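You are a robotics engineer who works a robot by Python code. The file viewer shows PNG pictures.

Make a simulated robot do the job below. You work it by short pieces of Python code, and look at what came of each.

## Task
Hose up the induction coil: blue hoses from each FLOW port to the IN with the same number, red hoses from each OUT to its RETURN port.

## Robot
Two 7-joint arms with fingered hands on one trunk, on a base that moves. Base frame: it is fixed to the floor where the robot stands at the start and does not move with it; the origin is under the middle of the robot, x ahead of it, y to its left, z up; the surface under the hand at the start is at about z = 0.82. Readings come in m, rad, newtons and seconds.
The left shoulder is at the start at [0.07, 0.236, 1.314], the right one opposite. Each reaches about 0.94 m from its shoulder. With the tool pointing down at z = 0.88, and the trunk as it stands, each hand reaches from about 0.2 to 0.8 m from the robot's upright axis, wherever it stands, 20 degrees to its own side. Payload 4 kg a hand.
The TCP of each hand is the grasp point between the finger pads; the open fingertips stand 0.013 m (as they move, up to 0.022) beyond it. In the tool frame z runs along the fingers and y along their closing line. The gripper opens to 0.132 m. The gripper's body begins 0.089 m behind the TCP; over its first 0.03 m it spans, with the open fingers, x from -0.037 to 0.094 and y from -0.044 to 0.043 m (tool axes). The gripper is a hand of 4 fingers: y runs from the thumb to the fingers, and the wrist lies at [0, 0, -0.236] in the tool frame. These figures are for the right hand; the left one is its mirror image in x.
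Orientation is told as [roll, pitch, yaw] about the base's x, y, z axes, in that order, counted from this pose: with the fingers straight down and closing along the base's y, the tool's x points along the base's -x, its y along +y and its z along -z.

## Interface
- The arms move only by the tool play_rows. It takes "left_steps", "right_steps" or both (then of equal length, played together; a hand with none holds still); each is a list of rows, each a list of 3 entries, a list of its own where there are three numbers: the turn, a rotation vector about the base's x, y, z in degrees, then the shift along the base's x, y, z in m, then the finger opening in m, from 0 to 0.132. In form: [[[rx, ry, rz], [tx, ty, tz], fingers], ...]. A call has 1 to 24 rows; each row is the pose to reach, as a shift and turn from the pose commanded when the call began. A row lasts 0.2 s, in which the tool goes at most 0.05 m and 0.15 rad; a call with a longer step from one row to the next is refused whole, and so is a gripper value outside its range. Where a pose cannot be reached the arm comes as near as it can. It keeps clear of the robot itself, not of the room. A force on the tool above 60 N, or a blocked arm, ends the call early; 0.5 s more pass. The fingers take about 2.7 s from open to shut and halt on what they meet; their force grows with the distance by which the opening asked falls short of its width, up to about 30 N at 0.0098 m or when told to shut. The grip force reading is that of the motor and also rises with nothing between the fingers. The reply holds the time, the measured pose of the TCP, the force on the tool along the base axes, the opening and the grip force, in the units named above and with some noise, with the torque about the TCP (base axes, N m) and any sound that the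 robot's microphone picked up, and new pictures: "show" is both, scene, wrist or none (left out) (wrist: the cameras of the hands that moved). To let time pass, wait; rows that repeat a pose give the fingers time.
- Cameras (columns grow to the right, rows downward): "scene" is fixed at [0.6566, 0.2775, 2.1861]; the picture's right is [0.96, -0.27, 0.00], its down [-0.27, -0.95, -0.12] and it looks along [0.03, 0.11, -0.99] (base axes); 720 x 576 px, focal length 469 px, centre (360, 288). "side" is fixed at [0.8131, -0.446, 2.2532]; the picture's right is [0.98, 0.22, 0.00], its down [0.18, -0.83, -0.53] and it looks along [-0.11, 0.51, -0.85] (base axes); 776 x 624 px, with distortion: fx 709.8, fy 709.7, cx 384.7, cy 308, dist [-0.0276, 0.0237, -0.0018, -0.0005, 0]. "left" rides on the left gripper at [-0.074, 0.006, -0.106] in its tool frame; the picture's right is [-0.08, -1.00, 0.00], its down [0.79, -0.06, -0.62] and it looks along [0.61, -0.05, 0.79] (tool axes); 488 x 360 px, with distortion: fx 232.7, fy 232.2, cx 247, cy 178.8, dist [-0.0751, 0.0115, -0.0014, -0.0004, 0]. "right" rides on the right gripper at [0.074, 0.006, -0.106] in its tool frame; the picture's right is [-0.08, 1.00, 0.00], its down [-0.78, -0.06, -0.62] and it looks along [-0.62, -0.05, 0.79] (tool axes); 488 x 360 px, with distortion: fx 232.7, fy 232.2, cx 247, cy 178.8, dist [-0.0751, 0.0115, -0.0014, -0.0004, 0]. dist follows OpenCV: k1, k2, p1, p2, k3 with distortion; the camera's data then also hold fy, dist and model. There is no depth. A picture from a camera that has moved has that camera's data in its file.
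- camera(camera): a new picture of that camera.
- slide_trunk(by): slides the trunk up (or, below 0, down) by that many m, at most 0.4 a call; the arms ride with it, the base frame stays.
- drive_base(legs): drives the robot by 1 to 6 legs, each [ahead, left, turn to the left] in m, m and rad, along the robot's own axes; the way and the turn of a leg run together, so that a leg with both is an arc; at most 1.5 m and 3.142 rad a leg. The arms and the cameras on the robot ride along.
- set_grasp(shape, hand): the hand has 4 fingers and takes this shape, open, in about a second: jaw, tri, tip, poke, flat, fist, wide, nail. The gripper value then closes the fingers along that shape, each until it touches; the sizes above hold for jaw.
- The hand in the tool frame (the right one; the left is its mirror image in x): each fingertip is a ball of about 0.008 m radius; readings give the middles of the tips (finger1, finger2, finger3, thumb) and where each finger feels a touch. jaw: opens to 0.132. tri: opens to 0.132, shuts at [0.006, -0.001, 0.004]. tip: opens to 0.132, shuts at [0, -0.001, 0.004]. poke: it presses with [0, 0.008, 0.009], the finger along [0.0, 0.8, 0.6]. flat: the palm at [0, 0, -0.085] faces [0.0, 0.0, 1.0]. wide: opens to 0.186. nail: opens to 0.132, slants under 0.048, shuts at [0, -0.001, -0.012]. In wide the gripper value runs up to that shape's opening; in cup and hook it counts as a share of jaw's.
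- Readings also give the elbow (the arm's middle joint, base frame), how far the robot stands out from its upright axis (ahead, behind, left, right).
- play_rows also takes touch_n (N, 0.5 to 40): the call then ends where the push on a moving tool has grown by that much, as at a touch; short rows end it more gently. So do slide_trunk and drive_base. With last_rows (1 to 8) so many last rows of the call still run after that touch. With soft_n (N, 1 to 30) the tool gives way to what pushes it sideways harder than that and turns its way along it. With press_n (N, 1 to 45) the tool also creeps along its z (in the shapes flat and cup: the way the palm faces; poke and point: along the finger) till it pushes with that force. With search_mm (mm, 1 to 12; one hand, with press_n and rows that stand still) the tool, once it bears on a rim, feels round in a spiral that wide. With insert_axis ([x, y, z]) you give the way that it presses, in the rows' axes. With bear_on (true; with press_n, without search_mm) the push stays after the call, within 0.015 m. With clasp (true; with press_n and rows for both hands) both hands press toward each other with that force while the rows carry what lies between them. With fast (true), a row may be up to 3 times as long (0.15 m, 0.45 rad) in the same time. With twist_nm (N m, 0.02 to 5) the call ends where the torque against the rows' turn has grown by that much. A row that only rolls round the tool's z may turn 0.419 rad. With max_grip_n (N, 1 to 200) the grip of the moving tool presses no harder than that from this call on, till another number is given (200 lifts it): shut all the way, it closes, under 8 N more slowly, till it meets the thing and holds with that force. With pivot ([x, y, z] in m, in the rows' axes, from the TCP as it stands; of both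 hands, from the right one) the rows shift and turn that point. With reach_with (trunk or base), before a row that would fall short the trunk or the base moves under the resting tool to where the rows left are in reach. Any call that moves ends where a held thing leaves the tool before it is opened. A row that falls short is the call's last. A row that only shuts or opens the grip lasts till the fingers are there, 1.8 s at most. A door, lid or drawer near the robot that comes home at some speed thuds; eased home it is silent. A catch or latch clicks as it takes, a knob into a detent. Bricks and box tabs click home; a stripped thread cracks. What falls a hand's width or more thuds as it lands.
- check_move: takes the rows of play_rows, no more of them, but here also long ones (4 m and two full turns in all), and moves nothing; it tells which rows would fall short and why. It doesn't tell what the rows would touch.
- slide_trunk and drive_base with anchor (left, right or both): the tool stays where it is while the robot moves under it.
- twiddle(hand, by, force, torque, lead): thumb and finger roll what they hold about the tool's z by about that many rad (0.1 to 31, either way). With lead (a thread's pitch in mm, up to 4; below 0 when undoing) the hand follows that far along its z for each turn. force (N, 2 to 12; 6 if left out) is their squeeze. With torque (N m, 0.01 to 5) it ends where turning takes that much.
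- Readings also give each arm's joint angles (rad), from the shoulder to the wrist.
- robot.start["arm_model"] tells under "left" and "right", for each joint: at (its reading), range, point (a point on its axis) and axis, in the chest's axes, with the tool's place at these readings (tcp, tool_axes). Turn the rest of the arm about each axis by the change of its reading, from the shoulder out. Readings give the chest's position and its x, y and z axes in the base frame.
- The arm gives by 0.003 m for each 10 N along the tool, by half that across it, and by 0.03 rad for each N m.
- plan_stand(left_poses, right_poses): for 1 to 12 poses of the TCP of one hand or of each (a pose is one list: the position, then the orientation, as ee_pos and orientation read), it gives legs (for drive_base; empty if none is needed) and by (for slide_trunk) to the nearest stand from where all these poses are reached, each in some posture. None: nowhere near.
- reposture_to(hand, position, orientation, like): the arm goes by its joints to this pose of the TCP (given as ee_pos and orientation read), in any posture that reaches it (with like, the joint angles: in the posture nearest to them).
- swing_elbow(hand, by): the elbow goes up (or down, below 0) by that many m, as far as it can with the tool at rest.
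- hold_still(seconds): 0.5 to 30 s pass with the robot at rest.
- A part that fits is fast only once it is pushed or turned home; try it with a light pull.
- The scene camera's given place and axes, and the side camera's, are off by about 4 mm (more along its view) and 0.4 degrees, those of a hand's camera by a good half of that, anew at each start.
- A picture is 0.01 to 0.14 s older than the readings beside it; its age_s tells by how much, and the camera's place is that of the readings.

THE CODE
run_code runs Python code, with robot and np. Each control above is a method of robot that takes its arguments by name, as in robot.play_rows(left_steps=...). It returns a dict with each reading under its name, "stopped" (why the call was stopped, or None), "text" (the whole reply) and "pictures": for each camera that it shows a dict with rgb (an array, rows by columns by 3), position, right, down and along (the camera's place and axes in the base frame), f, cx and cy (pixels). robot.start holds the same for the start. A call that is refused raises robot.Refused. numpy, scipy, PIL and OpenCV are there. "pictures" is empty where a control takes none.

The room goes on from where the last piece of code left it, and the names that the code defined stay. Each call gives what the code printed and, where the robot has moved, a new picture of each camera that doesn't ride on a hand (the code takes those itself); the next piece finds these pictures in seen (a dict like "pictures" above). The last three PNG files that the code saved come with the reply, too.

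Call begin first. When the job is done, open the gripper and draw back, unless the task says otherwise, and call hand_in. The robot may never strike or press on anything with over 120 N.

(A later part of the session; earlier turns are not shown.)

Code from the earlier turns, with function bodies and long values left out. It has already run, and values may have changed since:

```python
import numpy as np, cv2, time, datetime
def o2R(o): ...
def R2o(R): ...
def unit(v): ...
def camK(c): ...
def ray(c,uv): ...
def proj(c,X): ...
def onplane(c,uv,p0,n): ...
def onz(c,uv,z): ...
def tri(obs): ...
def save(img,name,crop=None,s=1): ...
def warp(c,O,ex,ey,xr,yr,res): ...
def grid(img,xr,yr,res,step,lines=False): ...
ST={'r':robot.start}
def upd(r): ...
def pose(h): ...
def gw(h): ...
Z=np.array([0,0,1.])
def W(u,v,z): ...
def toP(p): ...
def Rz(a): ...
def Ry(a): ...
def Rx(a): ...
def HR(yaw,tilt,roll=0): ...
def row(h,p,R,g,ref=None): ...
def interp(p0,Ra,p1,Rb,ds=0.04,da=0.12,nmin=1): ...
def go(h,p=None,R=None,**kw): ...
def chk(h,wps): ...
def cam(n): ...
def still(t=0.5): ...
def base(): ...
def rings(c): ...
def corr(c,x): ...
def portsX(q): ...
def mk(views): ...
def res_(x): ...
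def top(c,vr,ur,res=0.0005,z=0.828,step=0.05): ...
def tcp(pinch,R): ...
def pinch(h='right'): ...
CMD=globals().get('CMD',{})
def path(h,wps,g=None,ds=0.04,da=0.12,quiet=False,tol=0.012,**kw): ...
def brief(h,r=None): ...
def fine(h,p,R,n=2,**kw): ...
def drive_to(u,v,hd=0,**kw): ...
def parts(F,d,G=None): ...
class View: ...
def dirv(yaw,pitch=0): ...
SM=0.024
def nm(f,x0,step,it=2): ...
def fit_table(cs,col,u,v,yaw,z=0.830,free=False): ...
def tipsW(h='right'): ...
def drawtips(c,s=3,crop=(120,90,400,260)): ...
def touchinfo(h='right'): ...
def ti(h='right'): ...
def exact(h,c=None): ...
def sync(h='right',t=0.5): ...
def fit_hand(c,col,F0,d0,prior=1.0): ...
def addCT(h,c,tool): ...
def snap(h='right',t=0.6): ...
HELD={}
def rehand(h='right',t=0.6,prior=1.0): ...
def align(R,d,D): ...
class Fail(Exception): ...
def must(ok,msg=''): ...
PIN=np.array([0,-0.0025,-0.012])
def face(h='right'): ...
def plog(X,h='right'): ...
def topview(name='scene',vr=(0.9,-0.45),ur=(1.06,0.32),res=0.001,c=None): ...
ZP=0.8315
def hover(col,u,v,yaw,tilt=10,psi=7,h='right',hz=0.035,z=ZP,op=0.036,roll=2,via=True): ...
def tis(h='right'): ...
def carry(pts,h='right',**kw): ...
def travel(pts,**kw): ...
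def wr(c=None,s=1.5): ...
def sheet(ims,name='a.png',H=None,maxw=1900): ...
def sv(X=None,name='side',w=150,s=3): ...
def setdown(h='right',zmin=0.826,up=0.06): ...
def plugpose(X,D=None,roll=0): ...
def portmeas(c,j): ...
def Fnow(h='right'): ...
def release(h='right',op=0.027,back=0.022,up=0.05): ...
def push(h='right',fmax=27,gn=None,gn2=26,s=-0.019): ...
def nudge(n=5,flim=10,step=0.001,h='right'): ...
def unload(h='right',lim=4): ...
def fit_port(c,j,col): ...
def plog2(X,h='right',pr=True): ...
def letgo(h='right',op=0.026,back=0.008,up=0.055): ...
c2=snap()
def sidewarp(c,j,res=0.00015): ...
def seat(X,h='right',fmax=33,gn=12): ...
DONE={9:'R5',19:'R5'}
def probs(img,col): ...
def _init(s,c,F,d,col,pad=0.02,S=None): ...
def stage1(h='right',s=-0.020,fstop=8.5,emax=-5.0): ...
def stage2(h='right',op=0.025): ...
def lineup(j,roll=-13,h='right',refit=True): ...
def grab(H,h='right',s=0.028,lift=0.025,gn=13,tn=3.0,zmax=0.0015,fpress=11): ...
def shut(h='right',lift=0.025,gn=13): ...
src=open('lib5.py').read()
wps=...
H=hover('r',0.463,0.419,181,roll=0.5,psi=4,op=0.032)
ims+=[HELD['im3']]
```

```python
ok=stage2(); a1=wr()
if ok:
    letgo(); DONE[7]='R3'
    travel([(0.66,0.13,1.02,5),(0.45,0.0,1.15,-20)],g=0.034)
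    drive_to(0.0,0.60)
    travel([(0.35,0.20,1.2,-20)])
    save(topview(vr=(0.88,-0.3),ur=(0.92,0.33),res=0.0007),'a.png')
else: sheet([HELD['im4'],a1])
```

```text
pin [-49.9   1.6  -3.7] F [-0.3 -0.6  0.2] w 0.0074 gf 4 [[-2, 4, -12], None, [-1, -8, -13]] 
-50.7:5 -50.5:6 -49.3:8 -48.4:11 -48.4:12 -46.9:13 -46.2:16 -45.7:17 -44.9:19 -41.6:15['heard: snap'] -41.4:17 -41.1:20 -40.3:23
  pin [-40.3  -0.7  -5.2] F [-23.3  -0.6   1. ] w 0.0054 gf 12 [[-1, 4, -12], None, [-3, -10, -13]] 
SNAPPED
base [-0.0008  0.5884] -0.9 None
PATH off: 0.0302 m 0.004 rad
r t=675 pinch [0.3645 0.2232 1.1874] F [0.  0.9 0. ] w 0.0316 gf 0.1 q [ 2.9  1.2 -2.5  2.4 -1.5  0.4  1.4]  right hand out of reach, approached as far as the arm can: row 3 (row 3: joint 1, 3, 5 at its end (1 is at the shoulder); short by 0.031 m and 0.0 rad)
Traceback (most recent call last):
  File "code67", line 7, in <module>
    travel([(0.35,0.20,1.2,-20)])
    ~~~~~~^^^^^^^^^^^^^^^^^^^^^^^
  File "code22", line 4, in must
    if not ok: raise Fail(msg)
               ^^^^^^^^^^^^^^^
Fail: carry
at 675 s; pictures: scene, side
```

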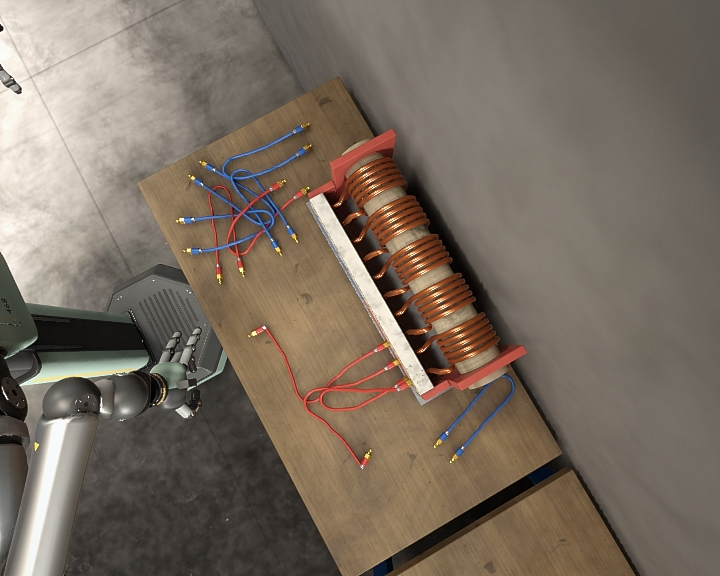

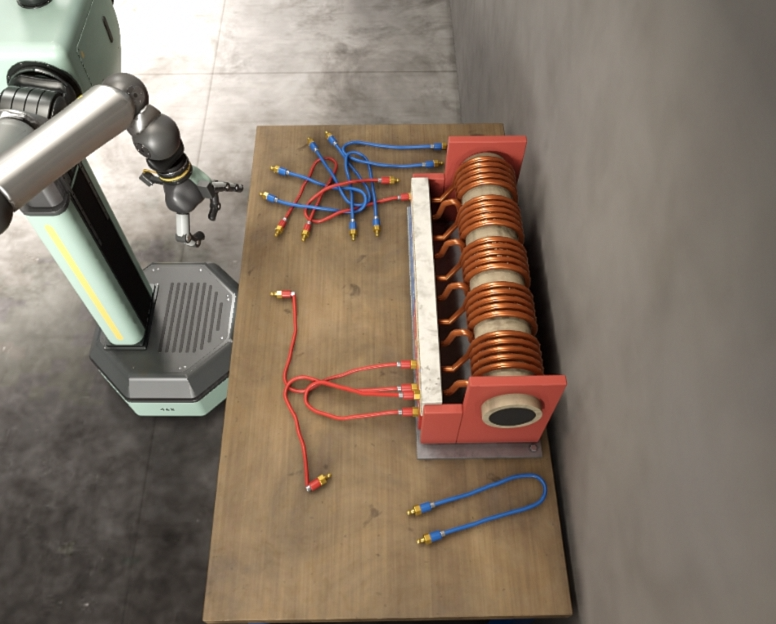

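```python
save(topview(vr=(0.88,0.25),ur=(0.92,0.33),res=0.0005),'a.png')
sheet([wr(c2,1)],'tmp.png')
im=cv2.resize(c2['rgb'][::-1,::-1],None,fx=1,fy=1)
travel([(0.5,0.45,1.05,0),(0.58,0.60,0.935,0,-12)],g=0.046); cP=snap()
save(top(cP,(0.85,0.42),(0.80,0.45),0.00035,z=0.830),'b.png')
```

```text
at 679 s; pictures: scene, side, a.png, tmp.png, b.png
```

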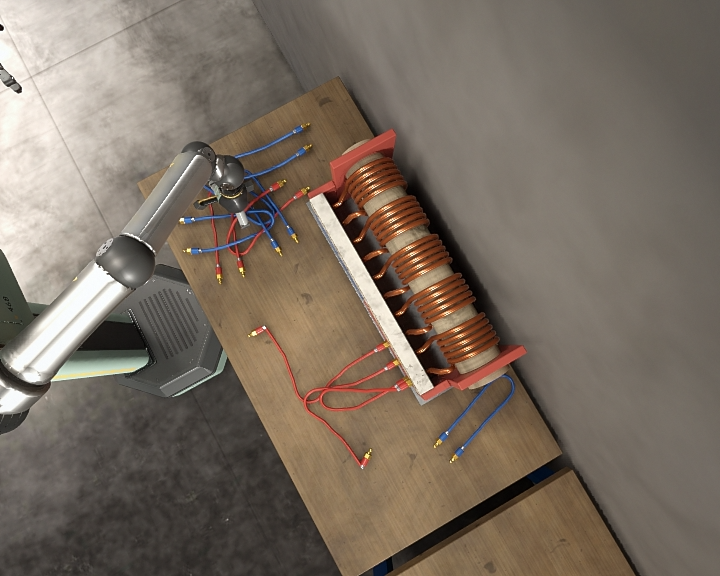

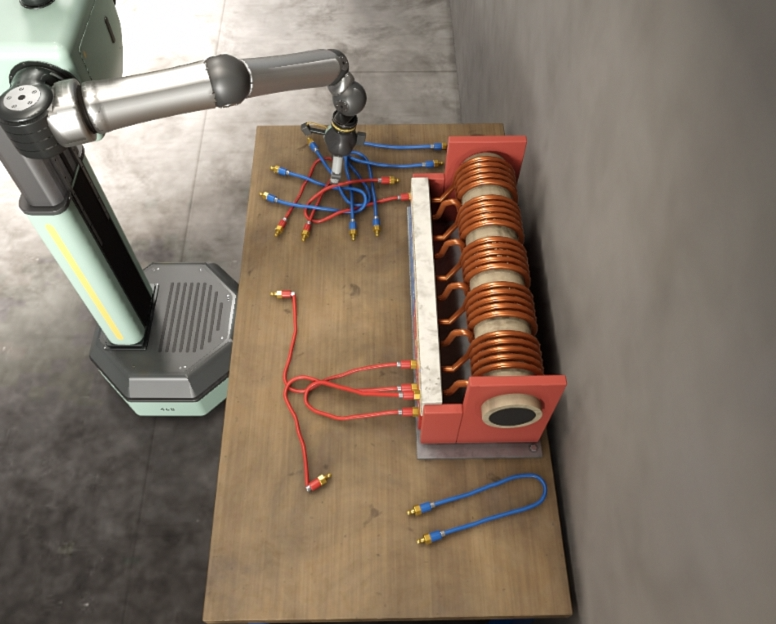

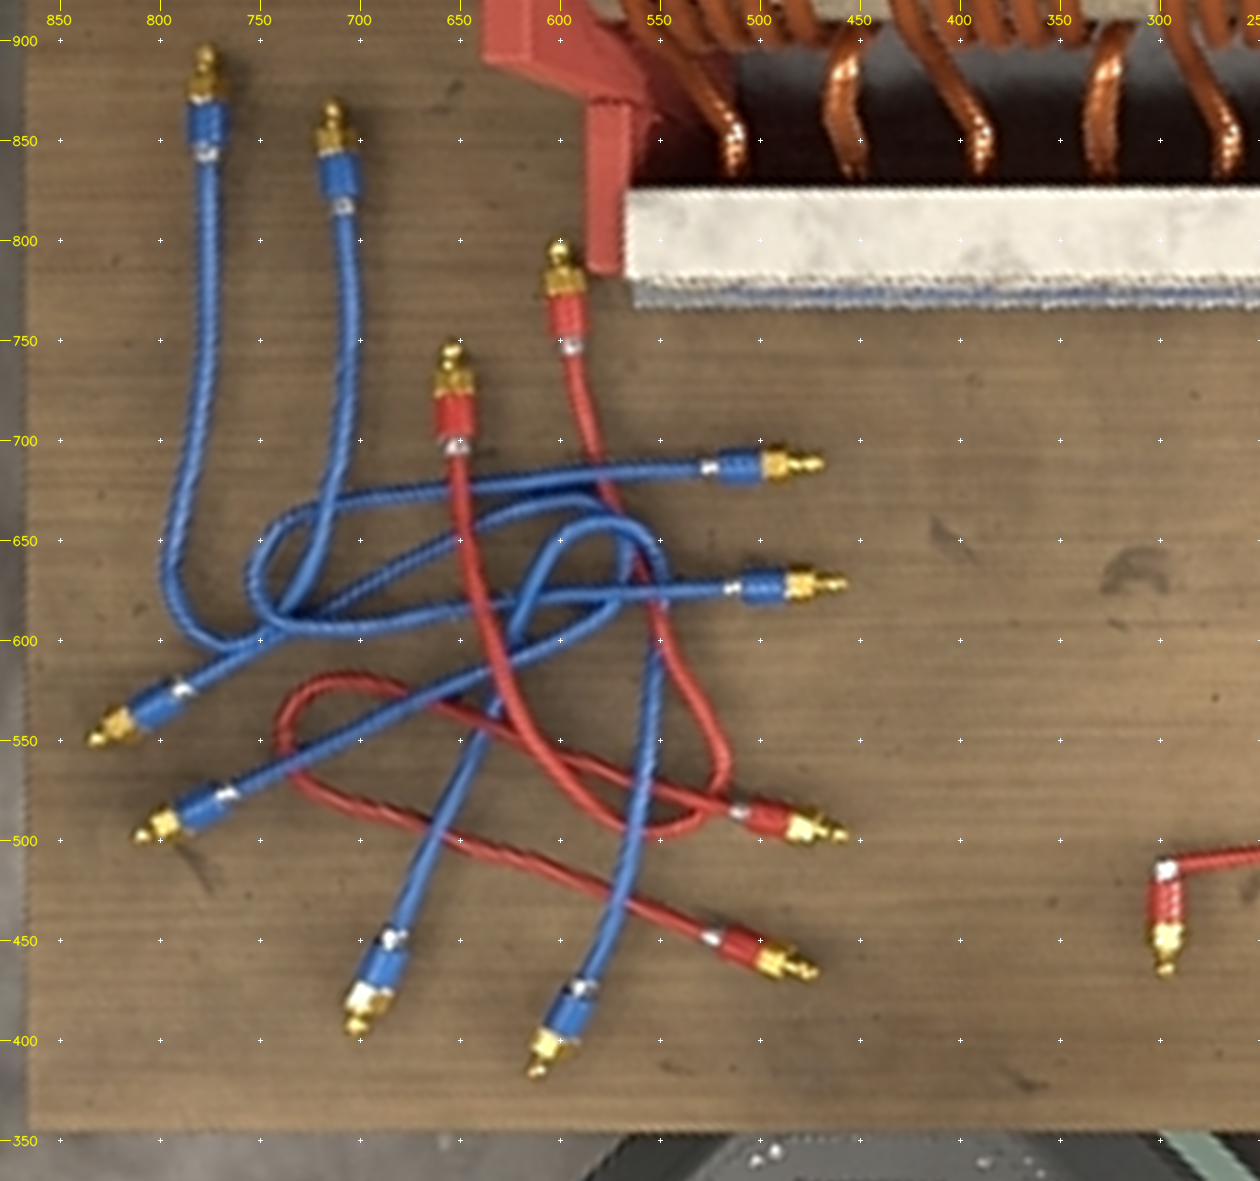

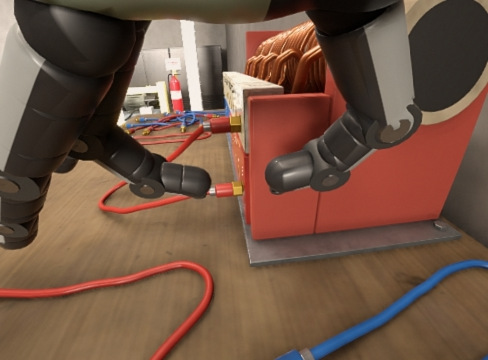

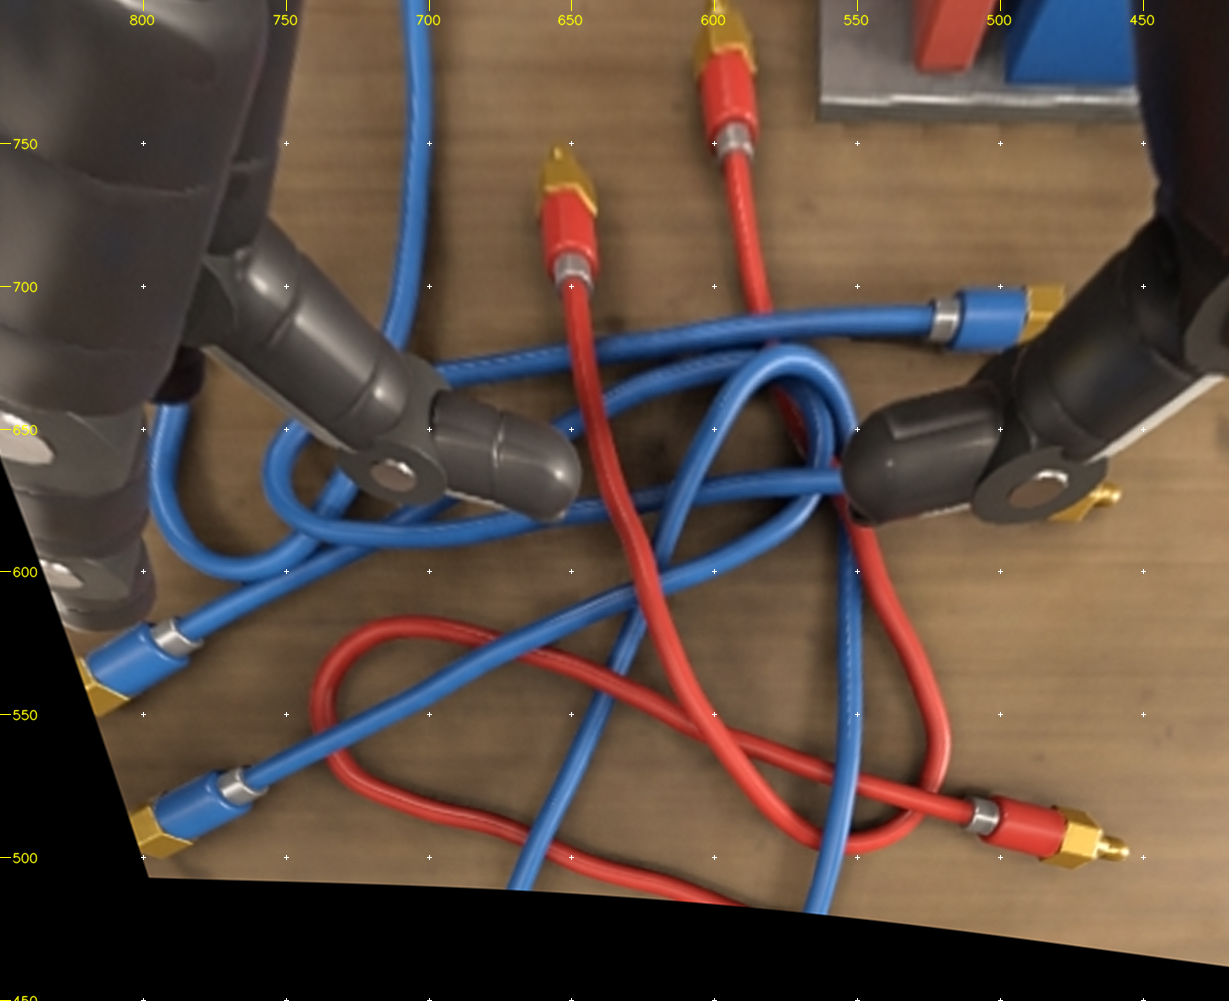

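```python
drive_to(0.05,0.78)
travel([(0.70,0.66,0.93,4)],g=0.032)
H=hover('r',0.722,0.654,-1,roll=0.5,psi=4,op=0.032)
grab(H,gn=24); ims=[HELD['im']]
carry([(0.68,0.63,0.95,0)]); tis()
carry([(0.64,0.56,1.04,-10)]); tis(); 
sheet(ims+[sv(W(0.6,0.58,0.85),w=100,s=4),sv(W(0.6,0.58,0.85),'scene',w=90,s=4)],H=560)
```

```text
base [0.0509 0.7876] -1.0 None
plug [0.7157 0.6499 0.8315] yaw 6.7 score 1.23
plug [0.715  0.6502 0.8315] yaw 5.2 score 1.02
829.3:0.8x--- 829.5:1.1xx-x 829.2:4.5xx-x
   w 0.0153 gf 6.6 touch [[23, 102, -7], [-2, 6, -16], None, [-2, -11, -17]] idle [23, 101, -12] [-23, 99, -9]
   w 0.0000 gf 10.5 touch [None, None, None, None] idle [23, 77, 4] [-23, 78, 3]
Traceback (most recent call last):
  File "code69", line 5, in <module>
    grab(H,gn=24); ims=[HELD['im']]
    ~~~~^^^^^^^^^
  File "code22", line 4, in must
    if not ok: raise Fail(msg)
               ^^^^^^^^^^^^^^^
Fail: lost
at 698 s; pictures: scene, side
```

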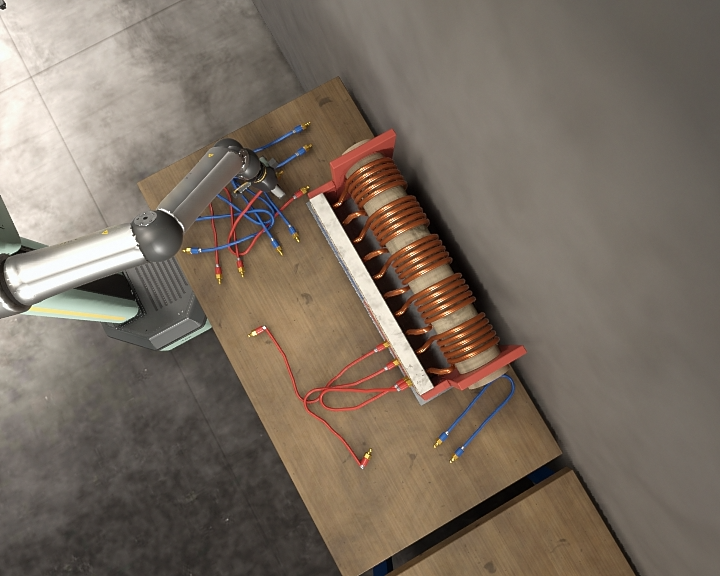

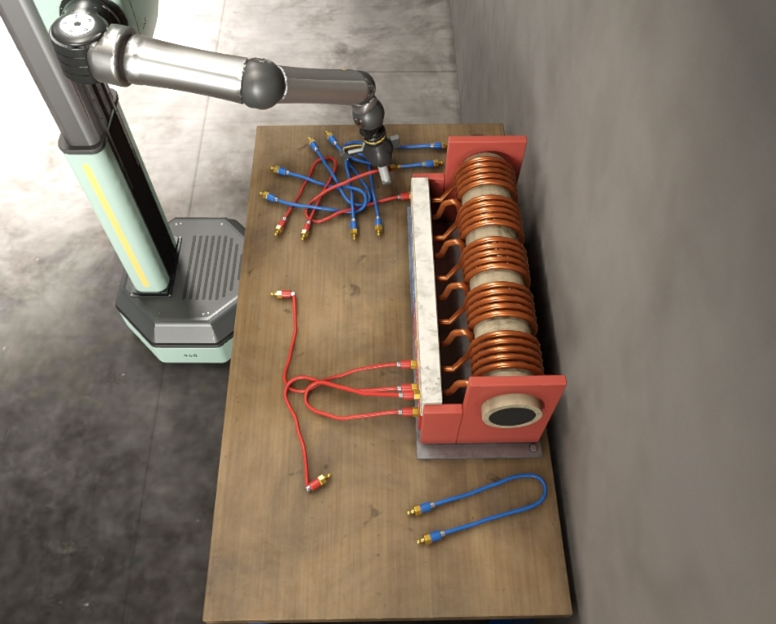

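```python
sheet([wr(s=2),HELD['im']],H=600)
```

```text
at 698 s; pictures: a.png
```

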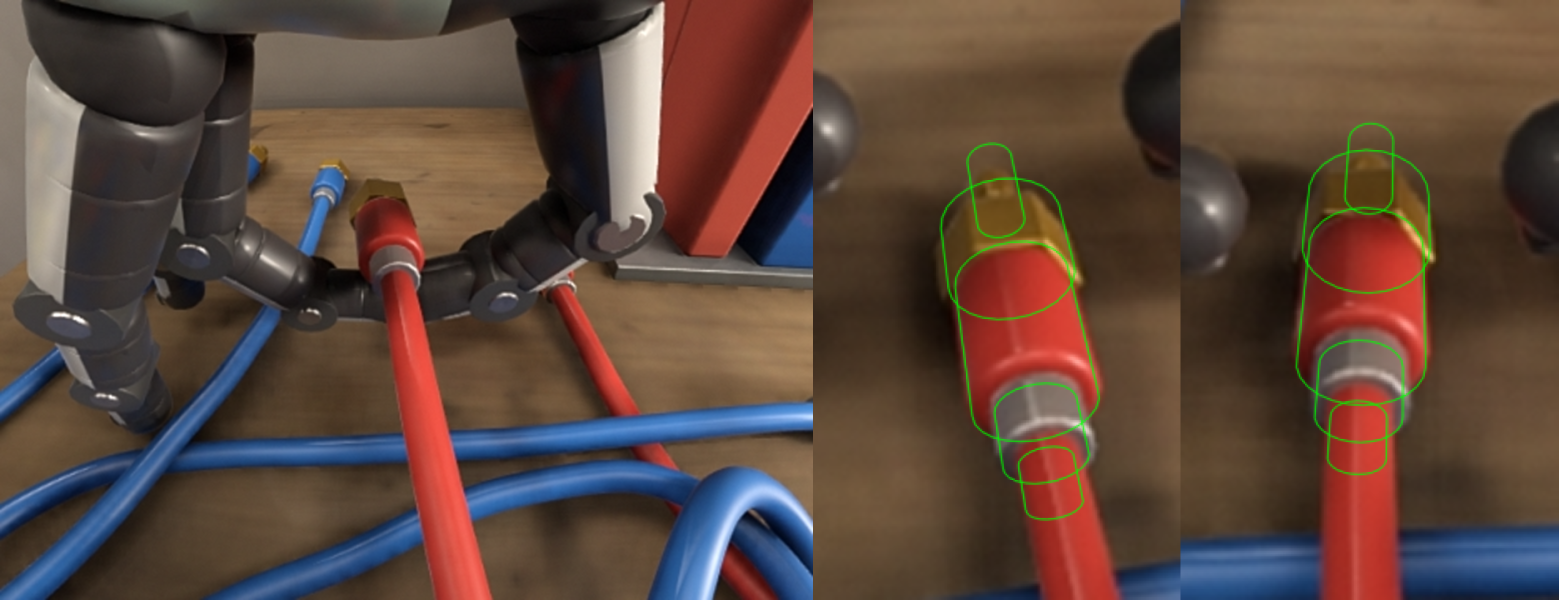

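```python
lib=r'''
def fit_table(cs,col,u,v,yaw,z=ZP,pitch=0):
    d=dirv(yaw); vs=[View(c,W(u,v,z)+d*SM,d,col) for c in cs]
    def un(x):
        pt=x[3]; d=dirv(yaw+x[2],pt); sn=np.sin(np.radians(pt))
        zz=z+(-sn*SM if pt<0 else sn*(0.034-SM))
        return W(u+x[0]/1000,v+x[1]/1000,zz)+d*SM,d
    f=lambda x:-sum(w.score(*un(x)) for w in vs)+(x[3]/10)**2*0.006
    st=min(([a,b,0,pitch] for a in (-12,-6,0,6,12) for b in (-12,-6,0,6,12)),key=f)
    x,fv=nm(f,st,[3,3,8,-5],3)
    F,d=un(x)
    return F-d*SM,yaw+x[2],x[3],np.hstack([w.show(F,d) for w in vs]),-fv
def hover(col,u,v,yaw,tilt=10,psi=4,h='right',hz=0.035,z=ZP,op=0.032,roll=0.5):
    R=HR(yaw+psi,tilt,roll); g=W(u,v,z)
    must(go(h,tcp(g+Z*hz,R),R,g=op,quiet=True,ds=0.03),'hover')
    c=snap(h,0.8)
    g,y,pt,im,sc=fit_table([c],col,u,v,yaw,z); print('plug',toP(g),'yaw %.1f pitch %.1f score %.2f'%(y,pt,sc))
    return dict(g=g,y=y,pt=pt,im=im,sc=sc,c=c,col=col,tilt=tilt,psi=psi,roll=roll,z=z)
def cz(h='right'):
    tc=ST['r'].get(h+'_touch') or [None]*4
    zs=[t[2] for t in (tc[1],tc[3]) if t is not None]
    return np.mean(zs)*1000 if len(zs)==2 else None
def grab(H,h='right',s=0.028,lift=0.025,gn=24,tn=3.0,zmax=0.0015,fpress=11,op=0.029):
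    g,y,col,z,pt=H['g'],H['y'],H['col'],H['z'],H['pt']
    R=HR(y+H['psi'],H['tilt'],H['roll'])
    must(go(h,tcp(g+Z*0.02,R),R,quiet=True,ds=0.01))
    c=snap(h); gp=toP(g); g2,y2,pt2,im,sc=fit_table([c],col,gp[0],gp[1],y,z,pt); print('plug',toP(g2),'yaw %.1f pitch %.1f score %.2f'%(y2,pt2,sc))
    if np.linalg.norm(g2-g)<0.007 and abs(y2-y)<7:
        g=(g+g2)/2; y=(y+y2)/2; pt=(pt+pt2)/2
    else: save(np.hstack([H['im'],im]),'a.png'); raise Fail('fits differ')
    d=dirv(y,pt); g=g+d*(SM-s); R=HR(y+H['psi'],H['tilt'],H['roll']); sync(h,0)
    HELD.clear(); HELD.update(col=col,im=np.hstack([H['im'],im]),d0=d,s0=s)
    go(h,tcp(g+Z*0.012,R),R,g=op,quiet=True,touch_n=tn+2)
    if g[2]-ZP>0.0022:
        go(h,tcp(g-Z*0.0015,R),R,ds=0.003,touch_n=tn,quiet=True); still(); print('raised plug; at',toP(pinch(h)),ST['r'].get(h+'_touch'))
    else:
        go(h,tcp(g-Z*0.008,R),R,ds=0.002,touch_n=tn,quiet=True); sync(h); L=[]
        for i in range(12):
            tc=ST['r'].get(h+'_touch') or [None]*4; F=Fnow(h); pz=(pinch(h)[2]+(lambda p,R:p+R@PIN)(*exact(h))[2])/2
            L.append('%.1f:%.1f%s'%(pz*1000,F[2],''.join('-x'[t is not None] for t in tc)))
            if (tc[1] is not None and tc[3] is not None and F[2]>3) or F[2]>fpress: break
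            go(h,CMD[h][0]-Z*0.001,quiet=True)
        print(' '.join(L))
        if pz>ZP+zmax: save(cam(h)['rgb'][::-1,::-1],'a.png',None,2); raise Fail('too high')
    shut(h,lift,gn)
def shut(h='right',lift=0.025,gn=24):
    for k in range(3):
        go(h,g=0.0,max_grip_n=7,quiet=True); still(0.5); tis(h); z1=cz(h); still(0.5); z2=cz(h)
        must(z1 is not None and z2 is not None and gw(h)>0.011,'no grip'); zc=(z1+z2)/2
        onT=pinch(h)[2]<0.8312
        if -13.8<zc<-10.3 or (zc>=-10.3 and onT) or k==2: break
        sync(h,0); p=CMD[h][0]; go(h,g=0.026,quiet=True); go(h,p+Z*np.clip(-(zc+12.2)*0.0013,-0.004,0.005),quiet=True,ds=0.002)
    sync(h,0); must(go(h,CMD[h][0]+Z*lift,ds=0.006,quiet=True),'lift')
    go(h,max_grip_n=gn,quiet=True); c=snap(h,0.8); tis(h)
    must(gw(h)>0.008,'lost')
    p,R=c['tool']; d=HELD['d0']; Ft,dt,im3=fit_hand(c,HELD['col'],p+R@PIN+d*HELD['s0'],d)
    HELD.update(F=Ft,d=dt,im=np.hstack([HELD['im'],im3]),c=c)
'''
open('lib6.py','w').write(lib); exec(lib)
go('right',g=0.006,quiet=True); sync()
go('right',CMD['right'][0]-Z*0.022,ds=0.004,touch_n=3,quiet=True); brief('right')
go('right',g=0.032,quiet=True); still(1)
go('right',CMD['right'][0]+Z*0.03,ds=0.01,quiet=True)
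H=hover('r',0.716,0.655,5)
sheet([H['im'],wr(H['c'])],H=500)
```

```text
r t=701 pinch [0.7127 0.6519 0.8304] F [ 0.9 -0.7 -0.7] w 0.0056 gf 0.1 q [ 1.4  0.2 -2.2  1.  -0.8  0.1  0.7]  
plug [0.716  0.6658 0.8356] yaw 17.2 pitch -9.9 score 1.06
at 706 s; pictures: scene, side, a.png
```

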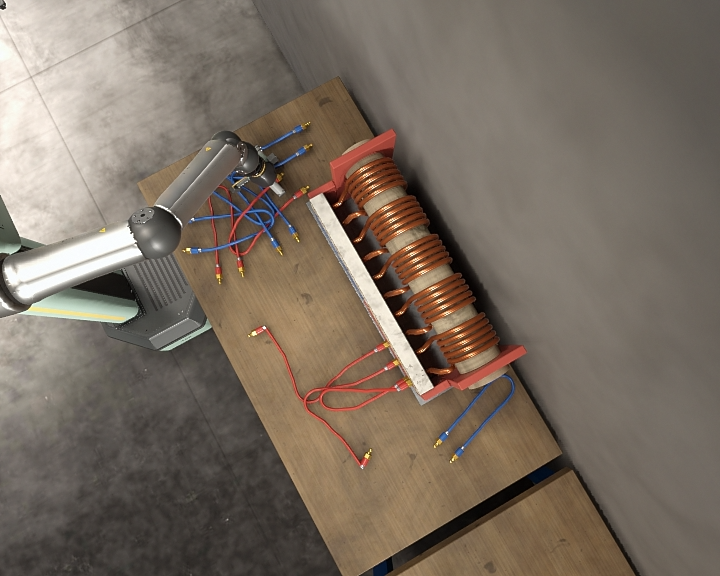

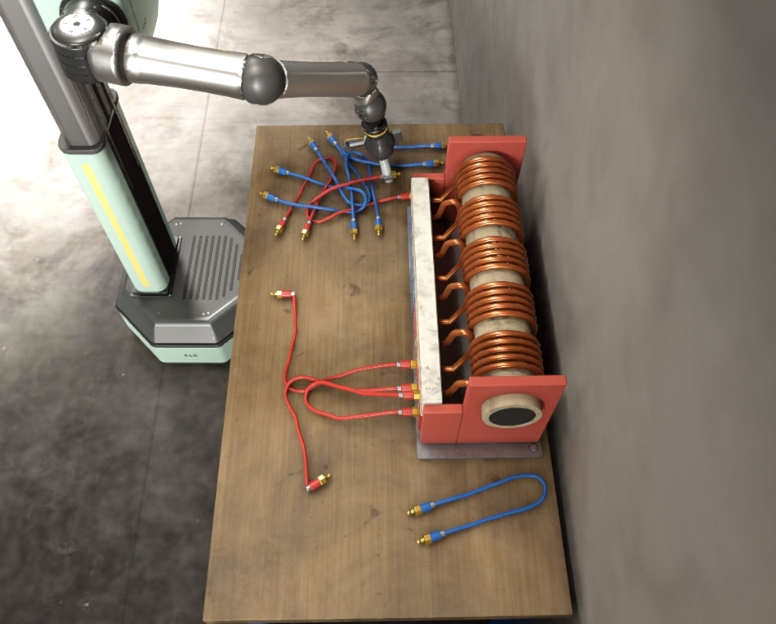

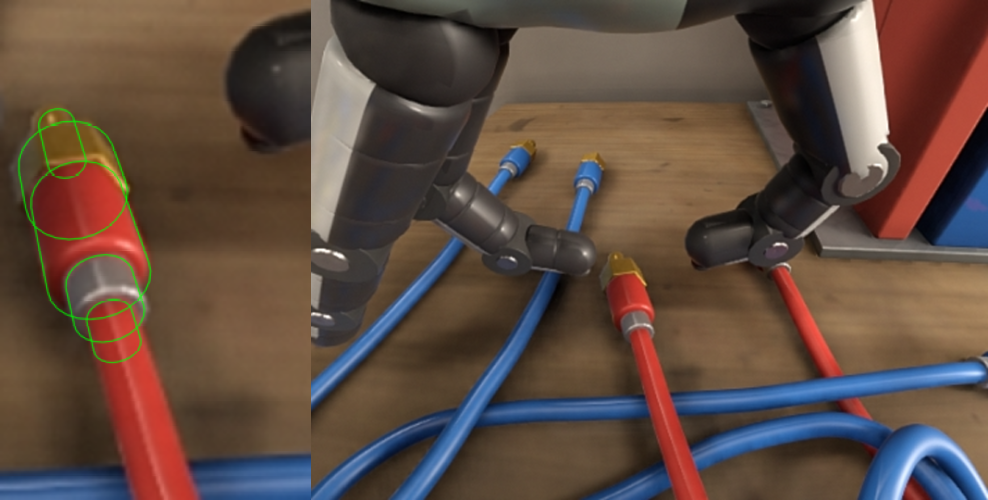

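```python
H['roll']=4; H['psi']=-3
grab(H,gn=24,op=0.027); ims=[HELD['im']]
carry([(0.68,0.63,0.95,5)]); tis()
carry([(0.64,0.56,1.04,-5)]); tis(); 
sheet(ims+[sv(W(0.6,0.58,0.85),w=100,s=4),sv(W(0.6,0.58,0.85),'scene',w=90,s=4)],H=560)
```

```text
plug [0.7168 0.6634 0.8355] yaw 17.4 pitch -9.7 score 1.12
raised plug; at [0.7133 0.6638 0.8352] None
   w 0.0155 gf 7.2 touch [[23, 88, 6], [0, 9, -9], None, [1, -11, -12]] idle [22, 90, -1] [-23, 88, -1]
   w 0.0110 gf 23.6 touch [None, [-2, 9, -6], None, [0, -10, -7]] idle [23, 85, 1] [-23, 86, 1]
  in hand: s 23.9 lat 0.8 up -1.2 yaw 13.8 pitch -2.4 score 0.76
r t=717 pinch [0.68   0.6275 0.9505] F [0.8 0.1 0.5] w 0.0111 gf 24.1 q [ 1.7  0.4 -2.1  1.4 -1.   0.   0.9]  
   w 0.0111 gf 24.1 touch [None, [-2, 8, -5], None, [-2, -9, -7]] idle [23, 78, 4] [-23, 86, 1]
r t=719 pinch [0.6385 0.5597 1.04  ] F [ 0.7 -0.2 -0.9] w 0.0107 gf 23.9 q [ 1.9  0.6 -2.   1.7 -1.2  0.   1.1]  
   w 0.0107 gf 23.9 touch [None, [-1, 8, -6], None, [-1, -10, -7]] idle [23, 78, 4] [-23, 86, -1]
at 720 s; pictures: scene, side, a.png
```

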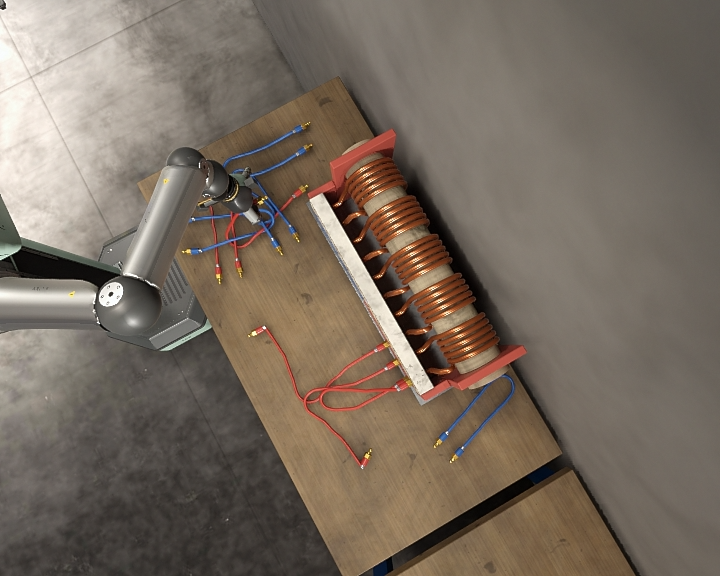

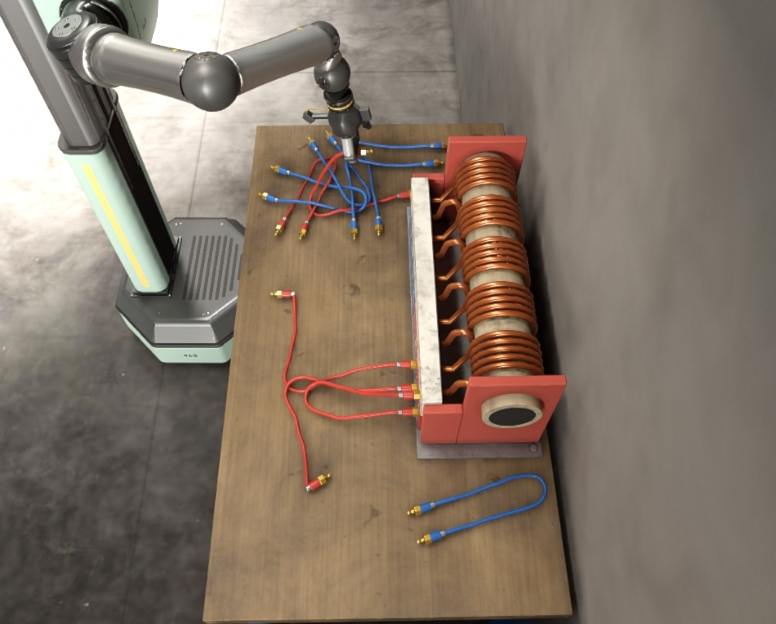

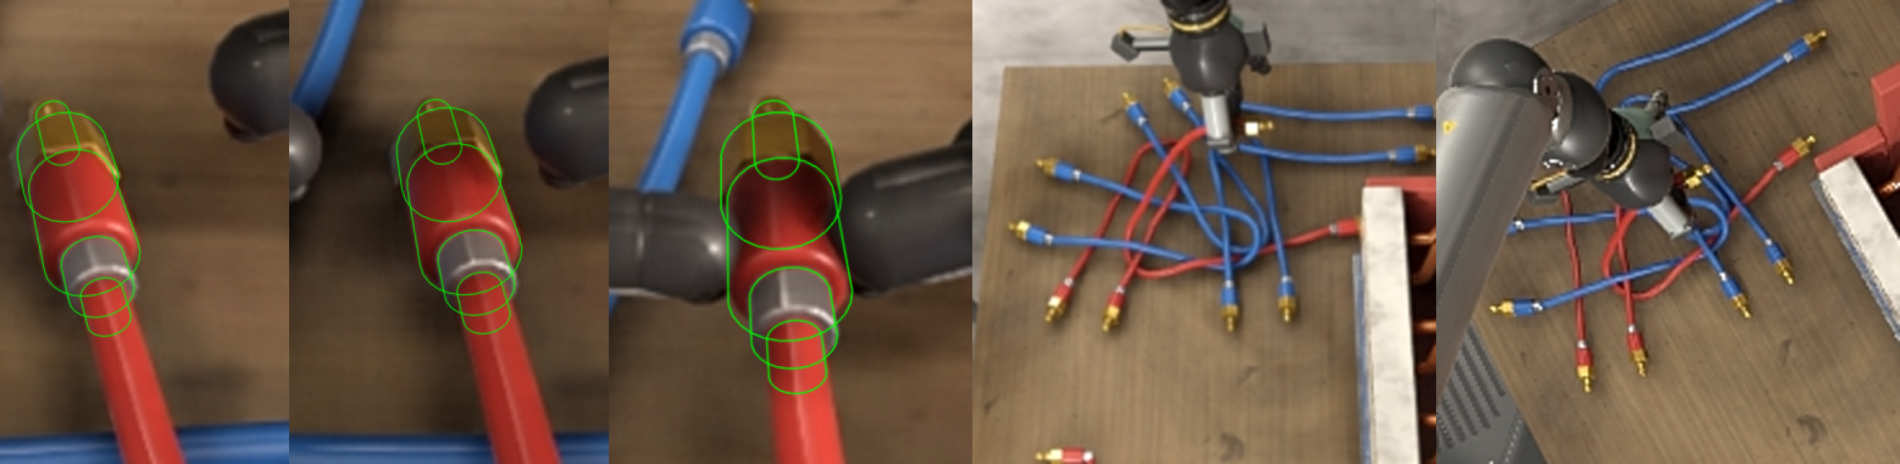

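```python
def two(X=W(0.6,0.55,0.85)): return [sv(X,w=110,s=3),sv(X,'scene',w=100,s=3)]
carry([(0.58,0.45,1.06,-30)],touch_n=4); tis(); ims=two()[:1]
carry([(0.56,0.36,1.08,-50)],touch_n=4); tis(); ims+=two()
sheet(ims,H=620)
```

```text
r t=726 pinch [0.5815 0.4501 1.0606] F [-0.4 -0.2 -1.4] w 0.0106 gf 24.3 q [ 2.   0.9 -2.1  1.9 -1.3  0.   1.4]  
   w 0.0106 gf 24.3 touch [None, [-1, 8, -6], None, [-1, -10, -7]] idle [23, 78, 4] [-22, 87, 0]
r t=730 pinch [0.5599 0.3594 1.0805] F [ 0.8  0.4 -0.7] w 0.0106 gf 23.7 q [ 2.1  1.1 -2.1  1.8 -1.4  0.   1.6]  
   w 0.0106 gf 23.7 touch [None, [-1, 8, -6], None, [0, -10, -7]] idle [23, 78, 4] [-22, 87, 0]
at 730 s; pictures: scene, side, a.png
```

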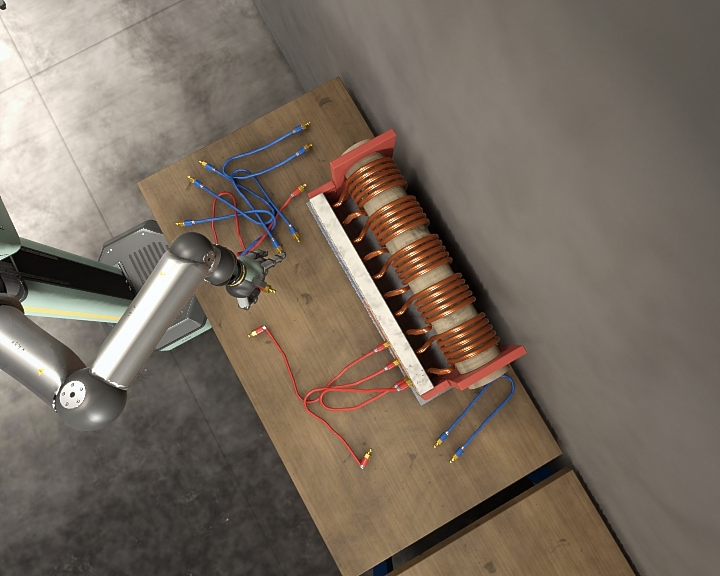

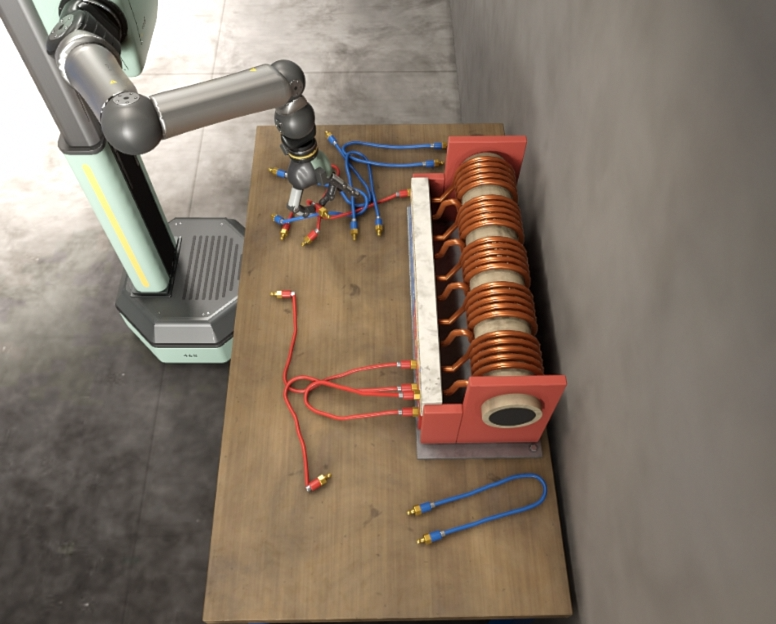

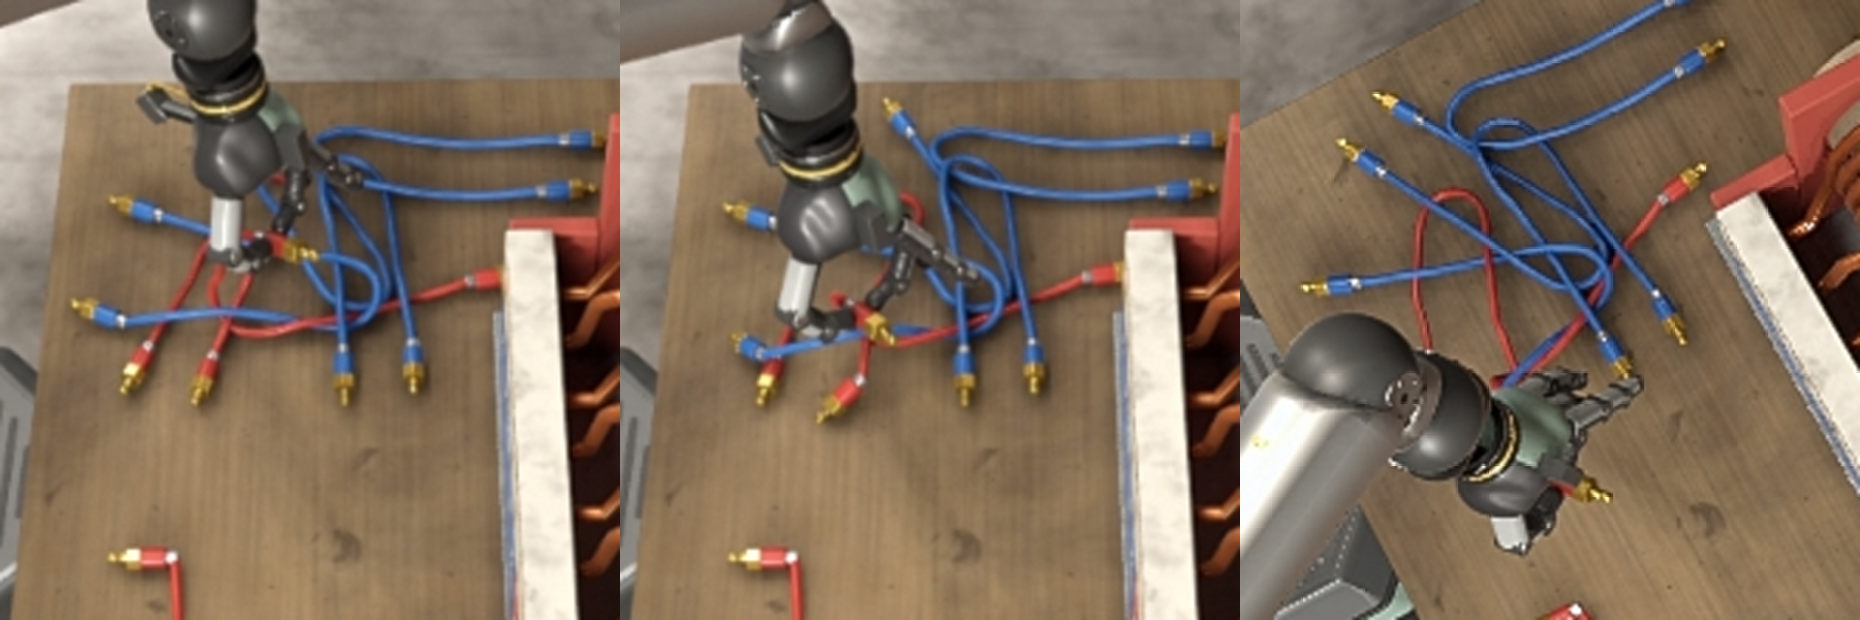

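```python
drive_to(0.05,0.55,anchor='right'); tis()
carry([(0.57,0.28,1.08,-55)],touch_n=4); tis(); ims=two()[:1]
carry([(0.58,0.20,1.08,-60)],touch_n=4); tis(); ims+=two()
sheet(ims,H=620)
```

```text
base [0.0445 0.5555] -1.1 None
   w 0.0106 gf 23.9 touch [None, [0, 7, -6], None, [0, -10, -7]] idle [23, 78, 4] [-22, 87, 0]
r t=740 pinch [0.5703 0.2818 1.0795] F [ 0.3  0.4 -1.6] w 0.0105 gf 23.7 q [ 2.1  0.7 -2.2  1.9 -1.3  0.1  2.1]  
   w 0.0105 gf 23.7 touch [None, [2, 8, -6], None, [0, -10, -7]] idle [23, 78, 4] [-22, 87, 0]
r t=745 pinch [0.5793 0.2007 1.0786] F [-0.2  0.5 -1.5] w 0.0105 gf 24.2 q [ 2.1  0.8 -2.2  1.8 -1.3  0.1  1.9]  
   w 0.0105 gf 24.2 touch [None, [1, 8, -6], None, [0, -10, -7]] idle [23, 78, 4] [-22, 87, 0]
at 745 s; pictures: scene, side, a.png
```

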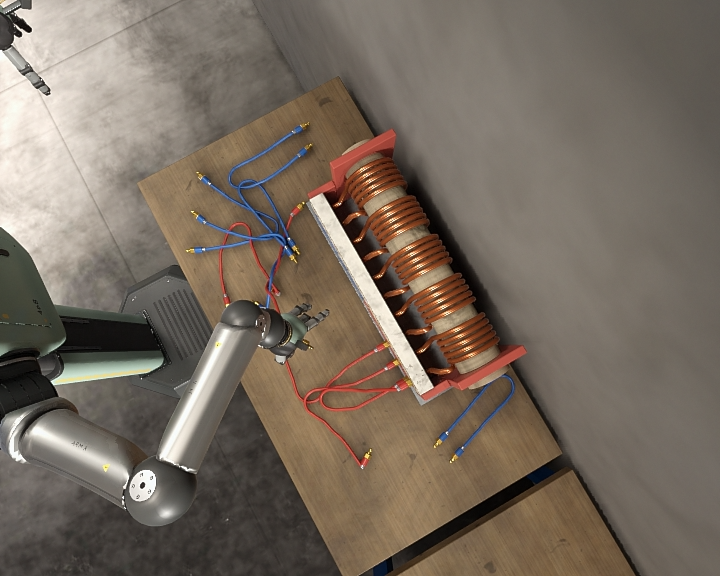

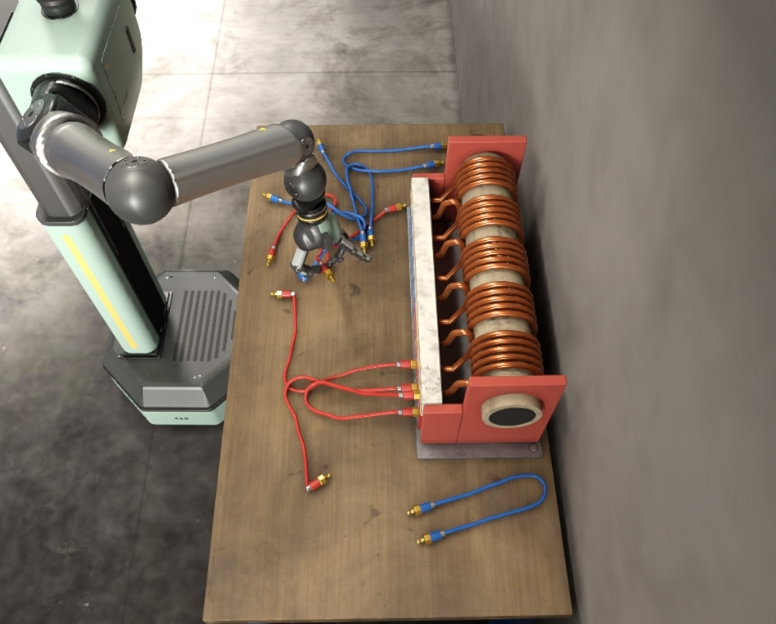

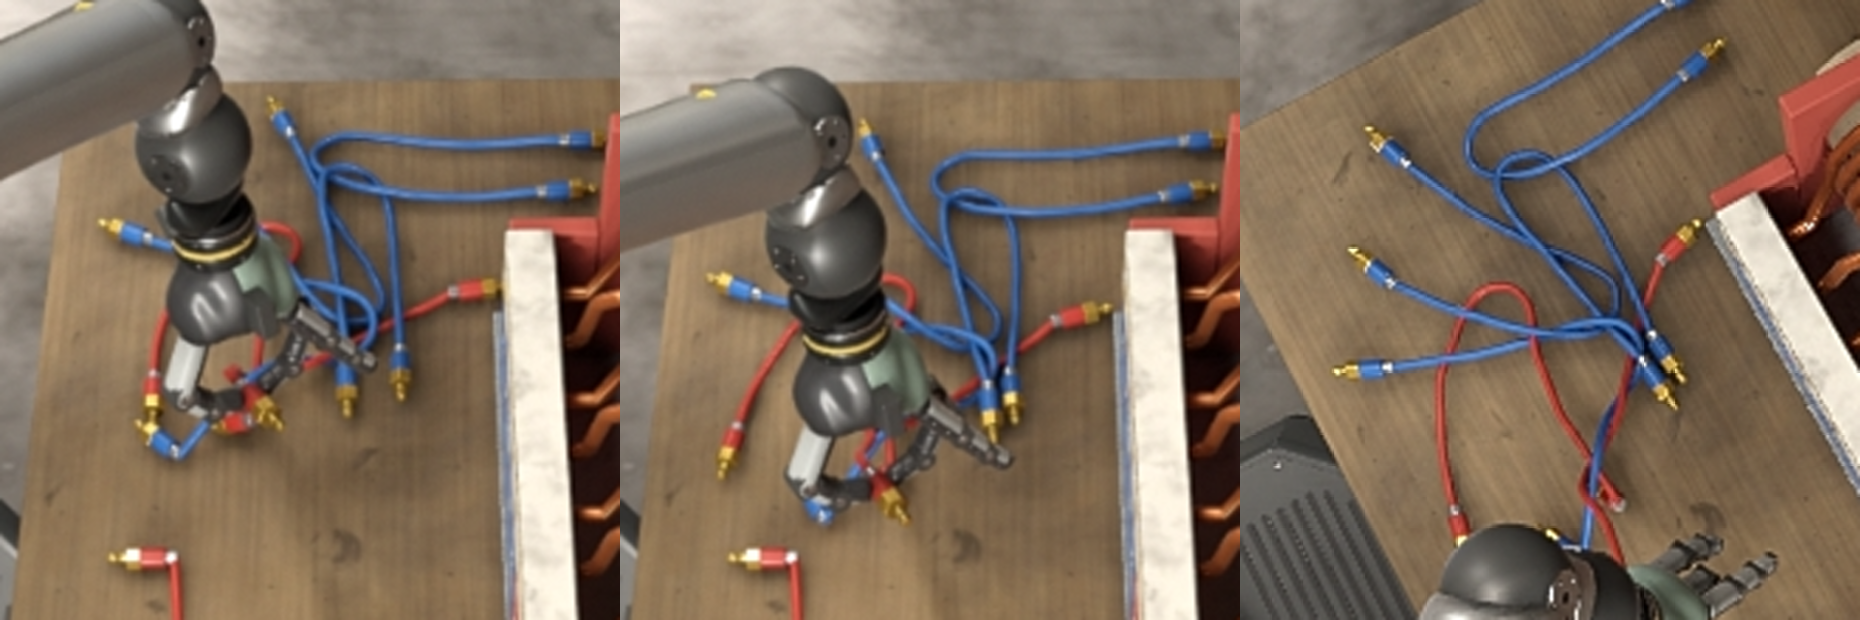

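```python
Rl=HR(80,-15)
print(chk('left',[(W(0.45,0.85,1.15),HR(45,0)),(W(0.5,0.66,1.02),Rl)]))
CMD.pop('left',None)
must(path('left',[(W(0.45,0.85,1.15),HR(45,0)),(W(0.5,0.66,1.02),Rl)],quiet=True))
still(); cl=cam('left'); tis()
sheet([wr(cl,3)])
```

```text
every row is in reach
left fingertips at the last pose, as now bent (base frame): [[0.257, 0.773, 1.009], [0.258, 0.751, 1.015], [0.26, 0.729, 1.021], [0.408, 0.76, 1.016]]
   w 0.0105 gf 24.2 touch [None, [2, 8, -6], None, [0, -10, -7]] idle [23, 78, 4] [-22, 87, 0]
at 749 s; pictures: scene, side, a.png
```

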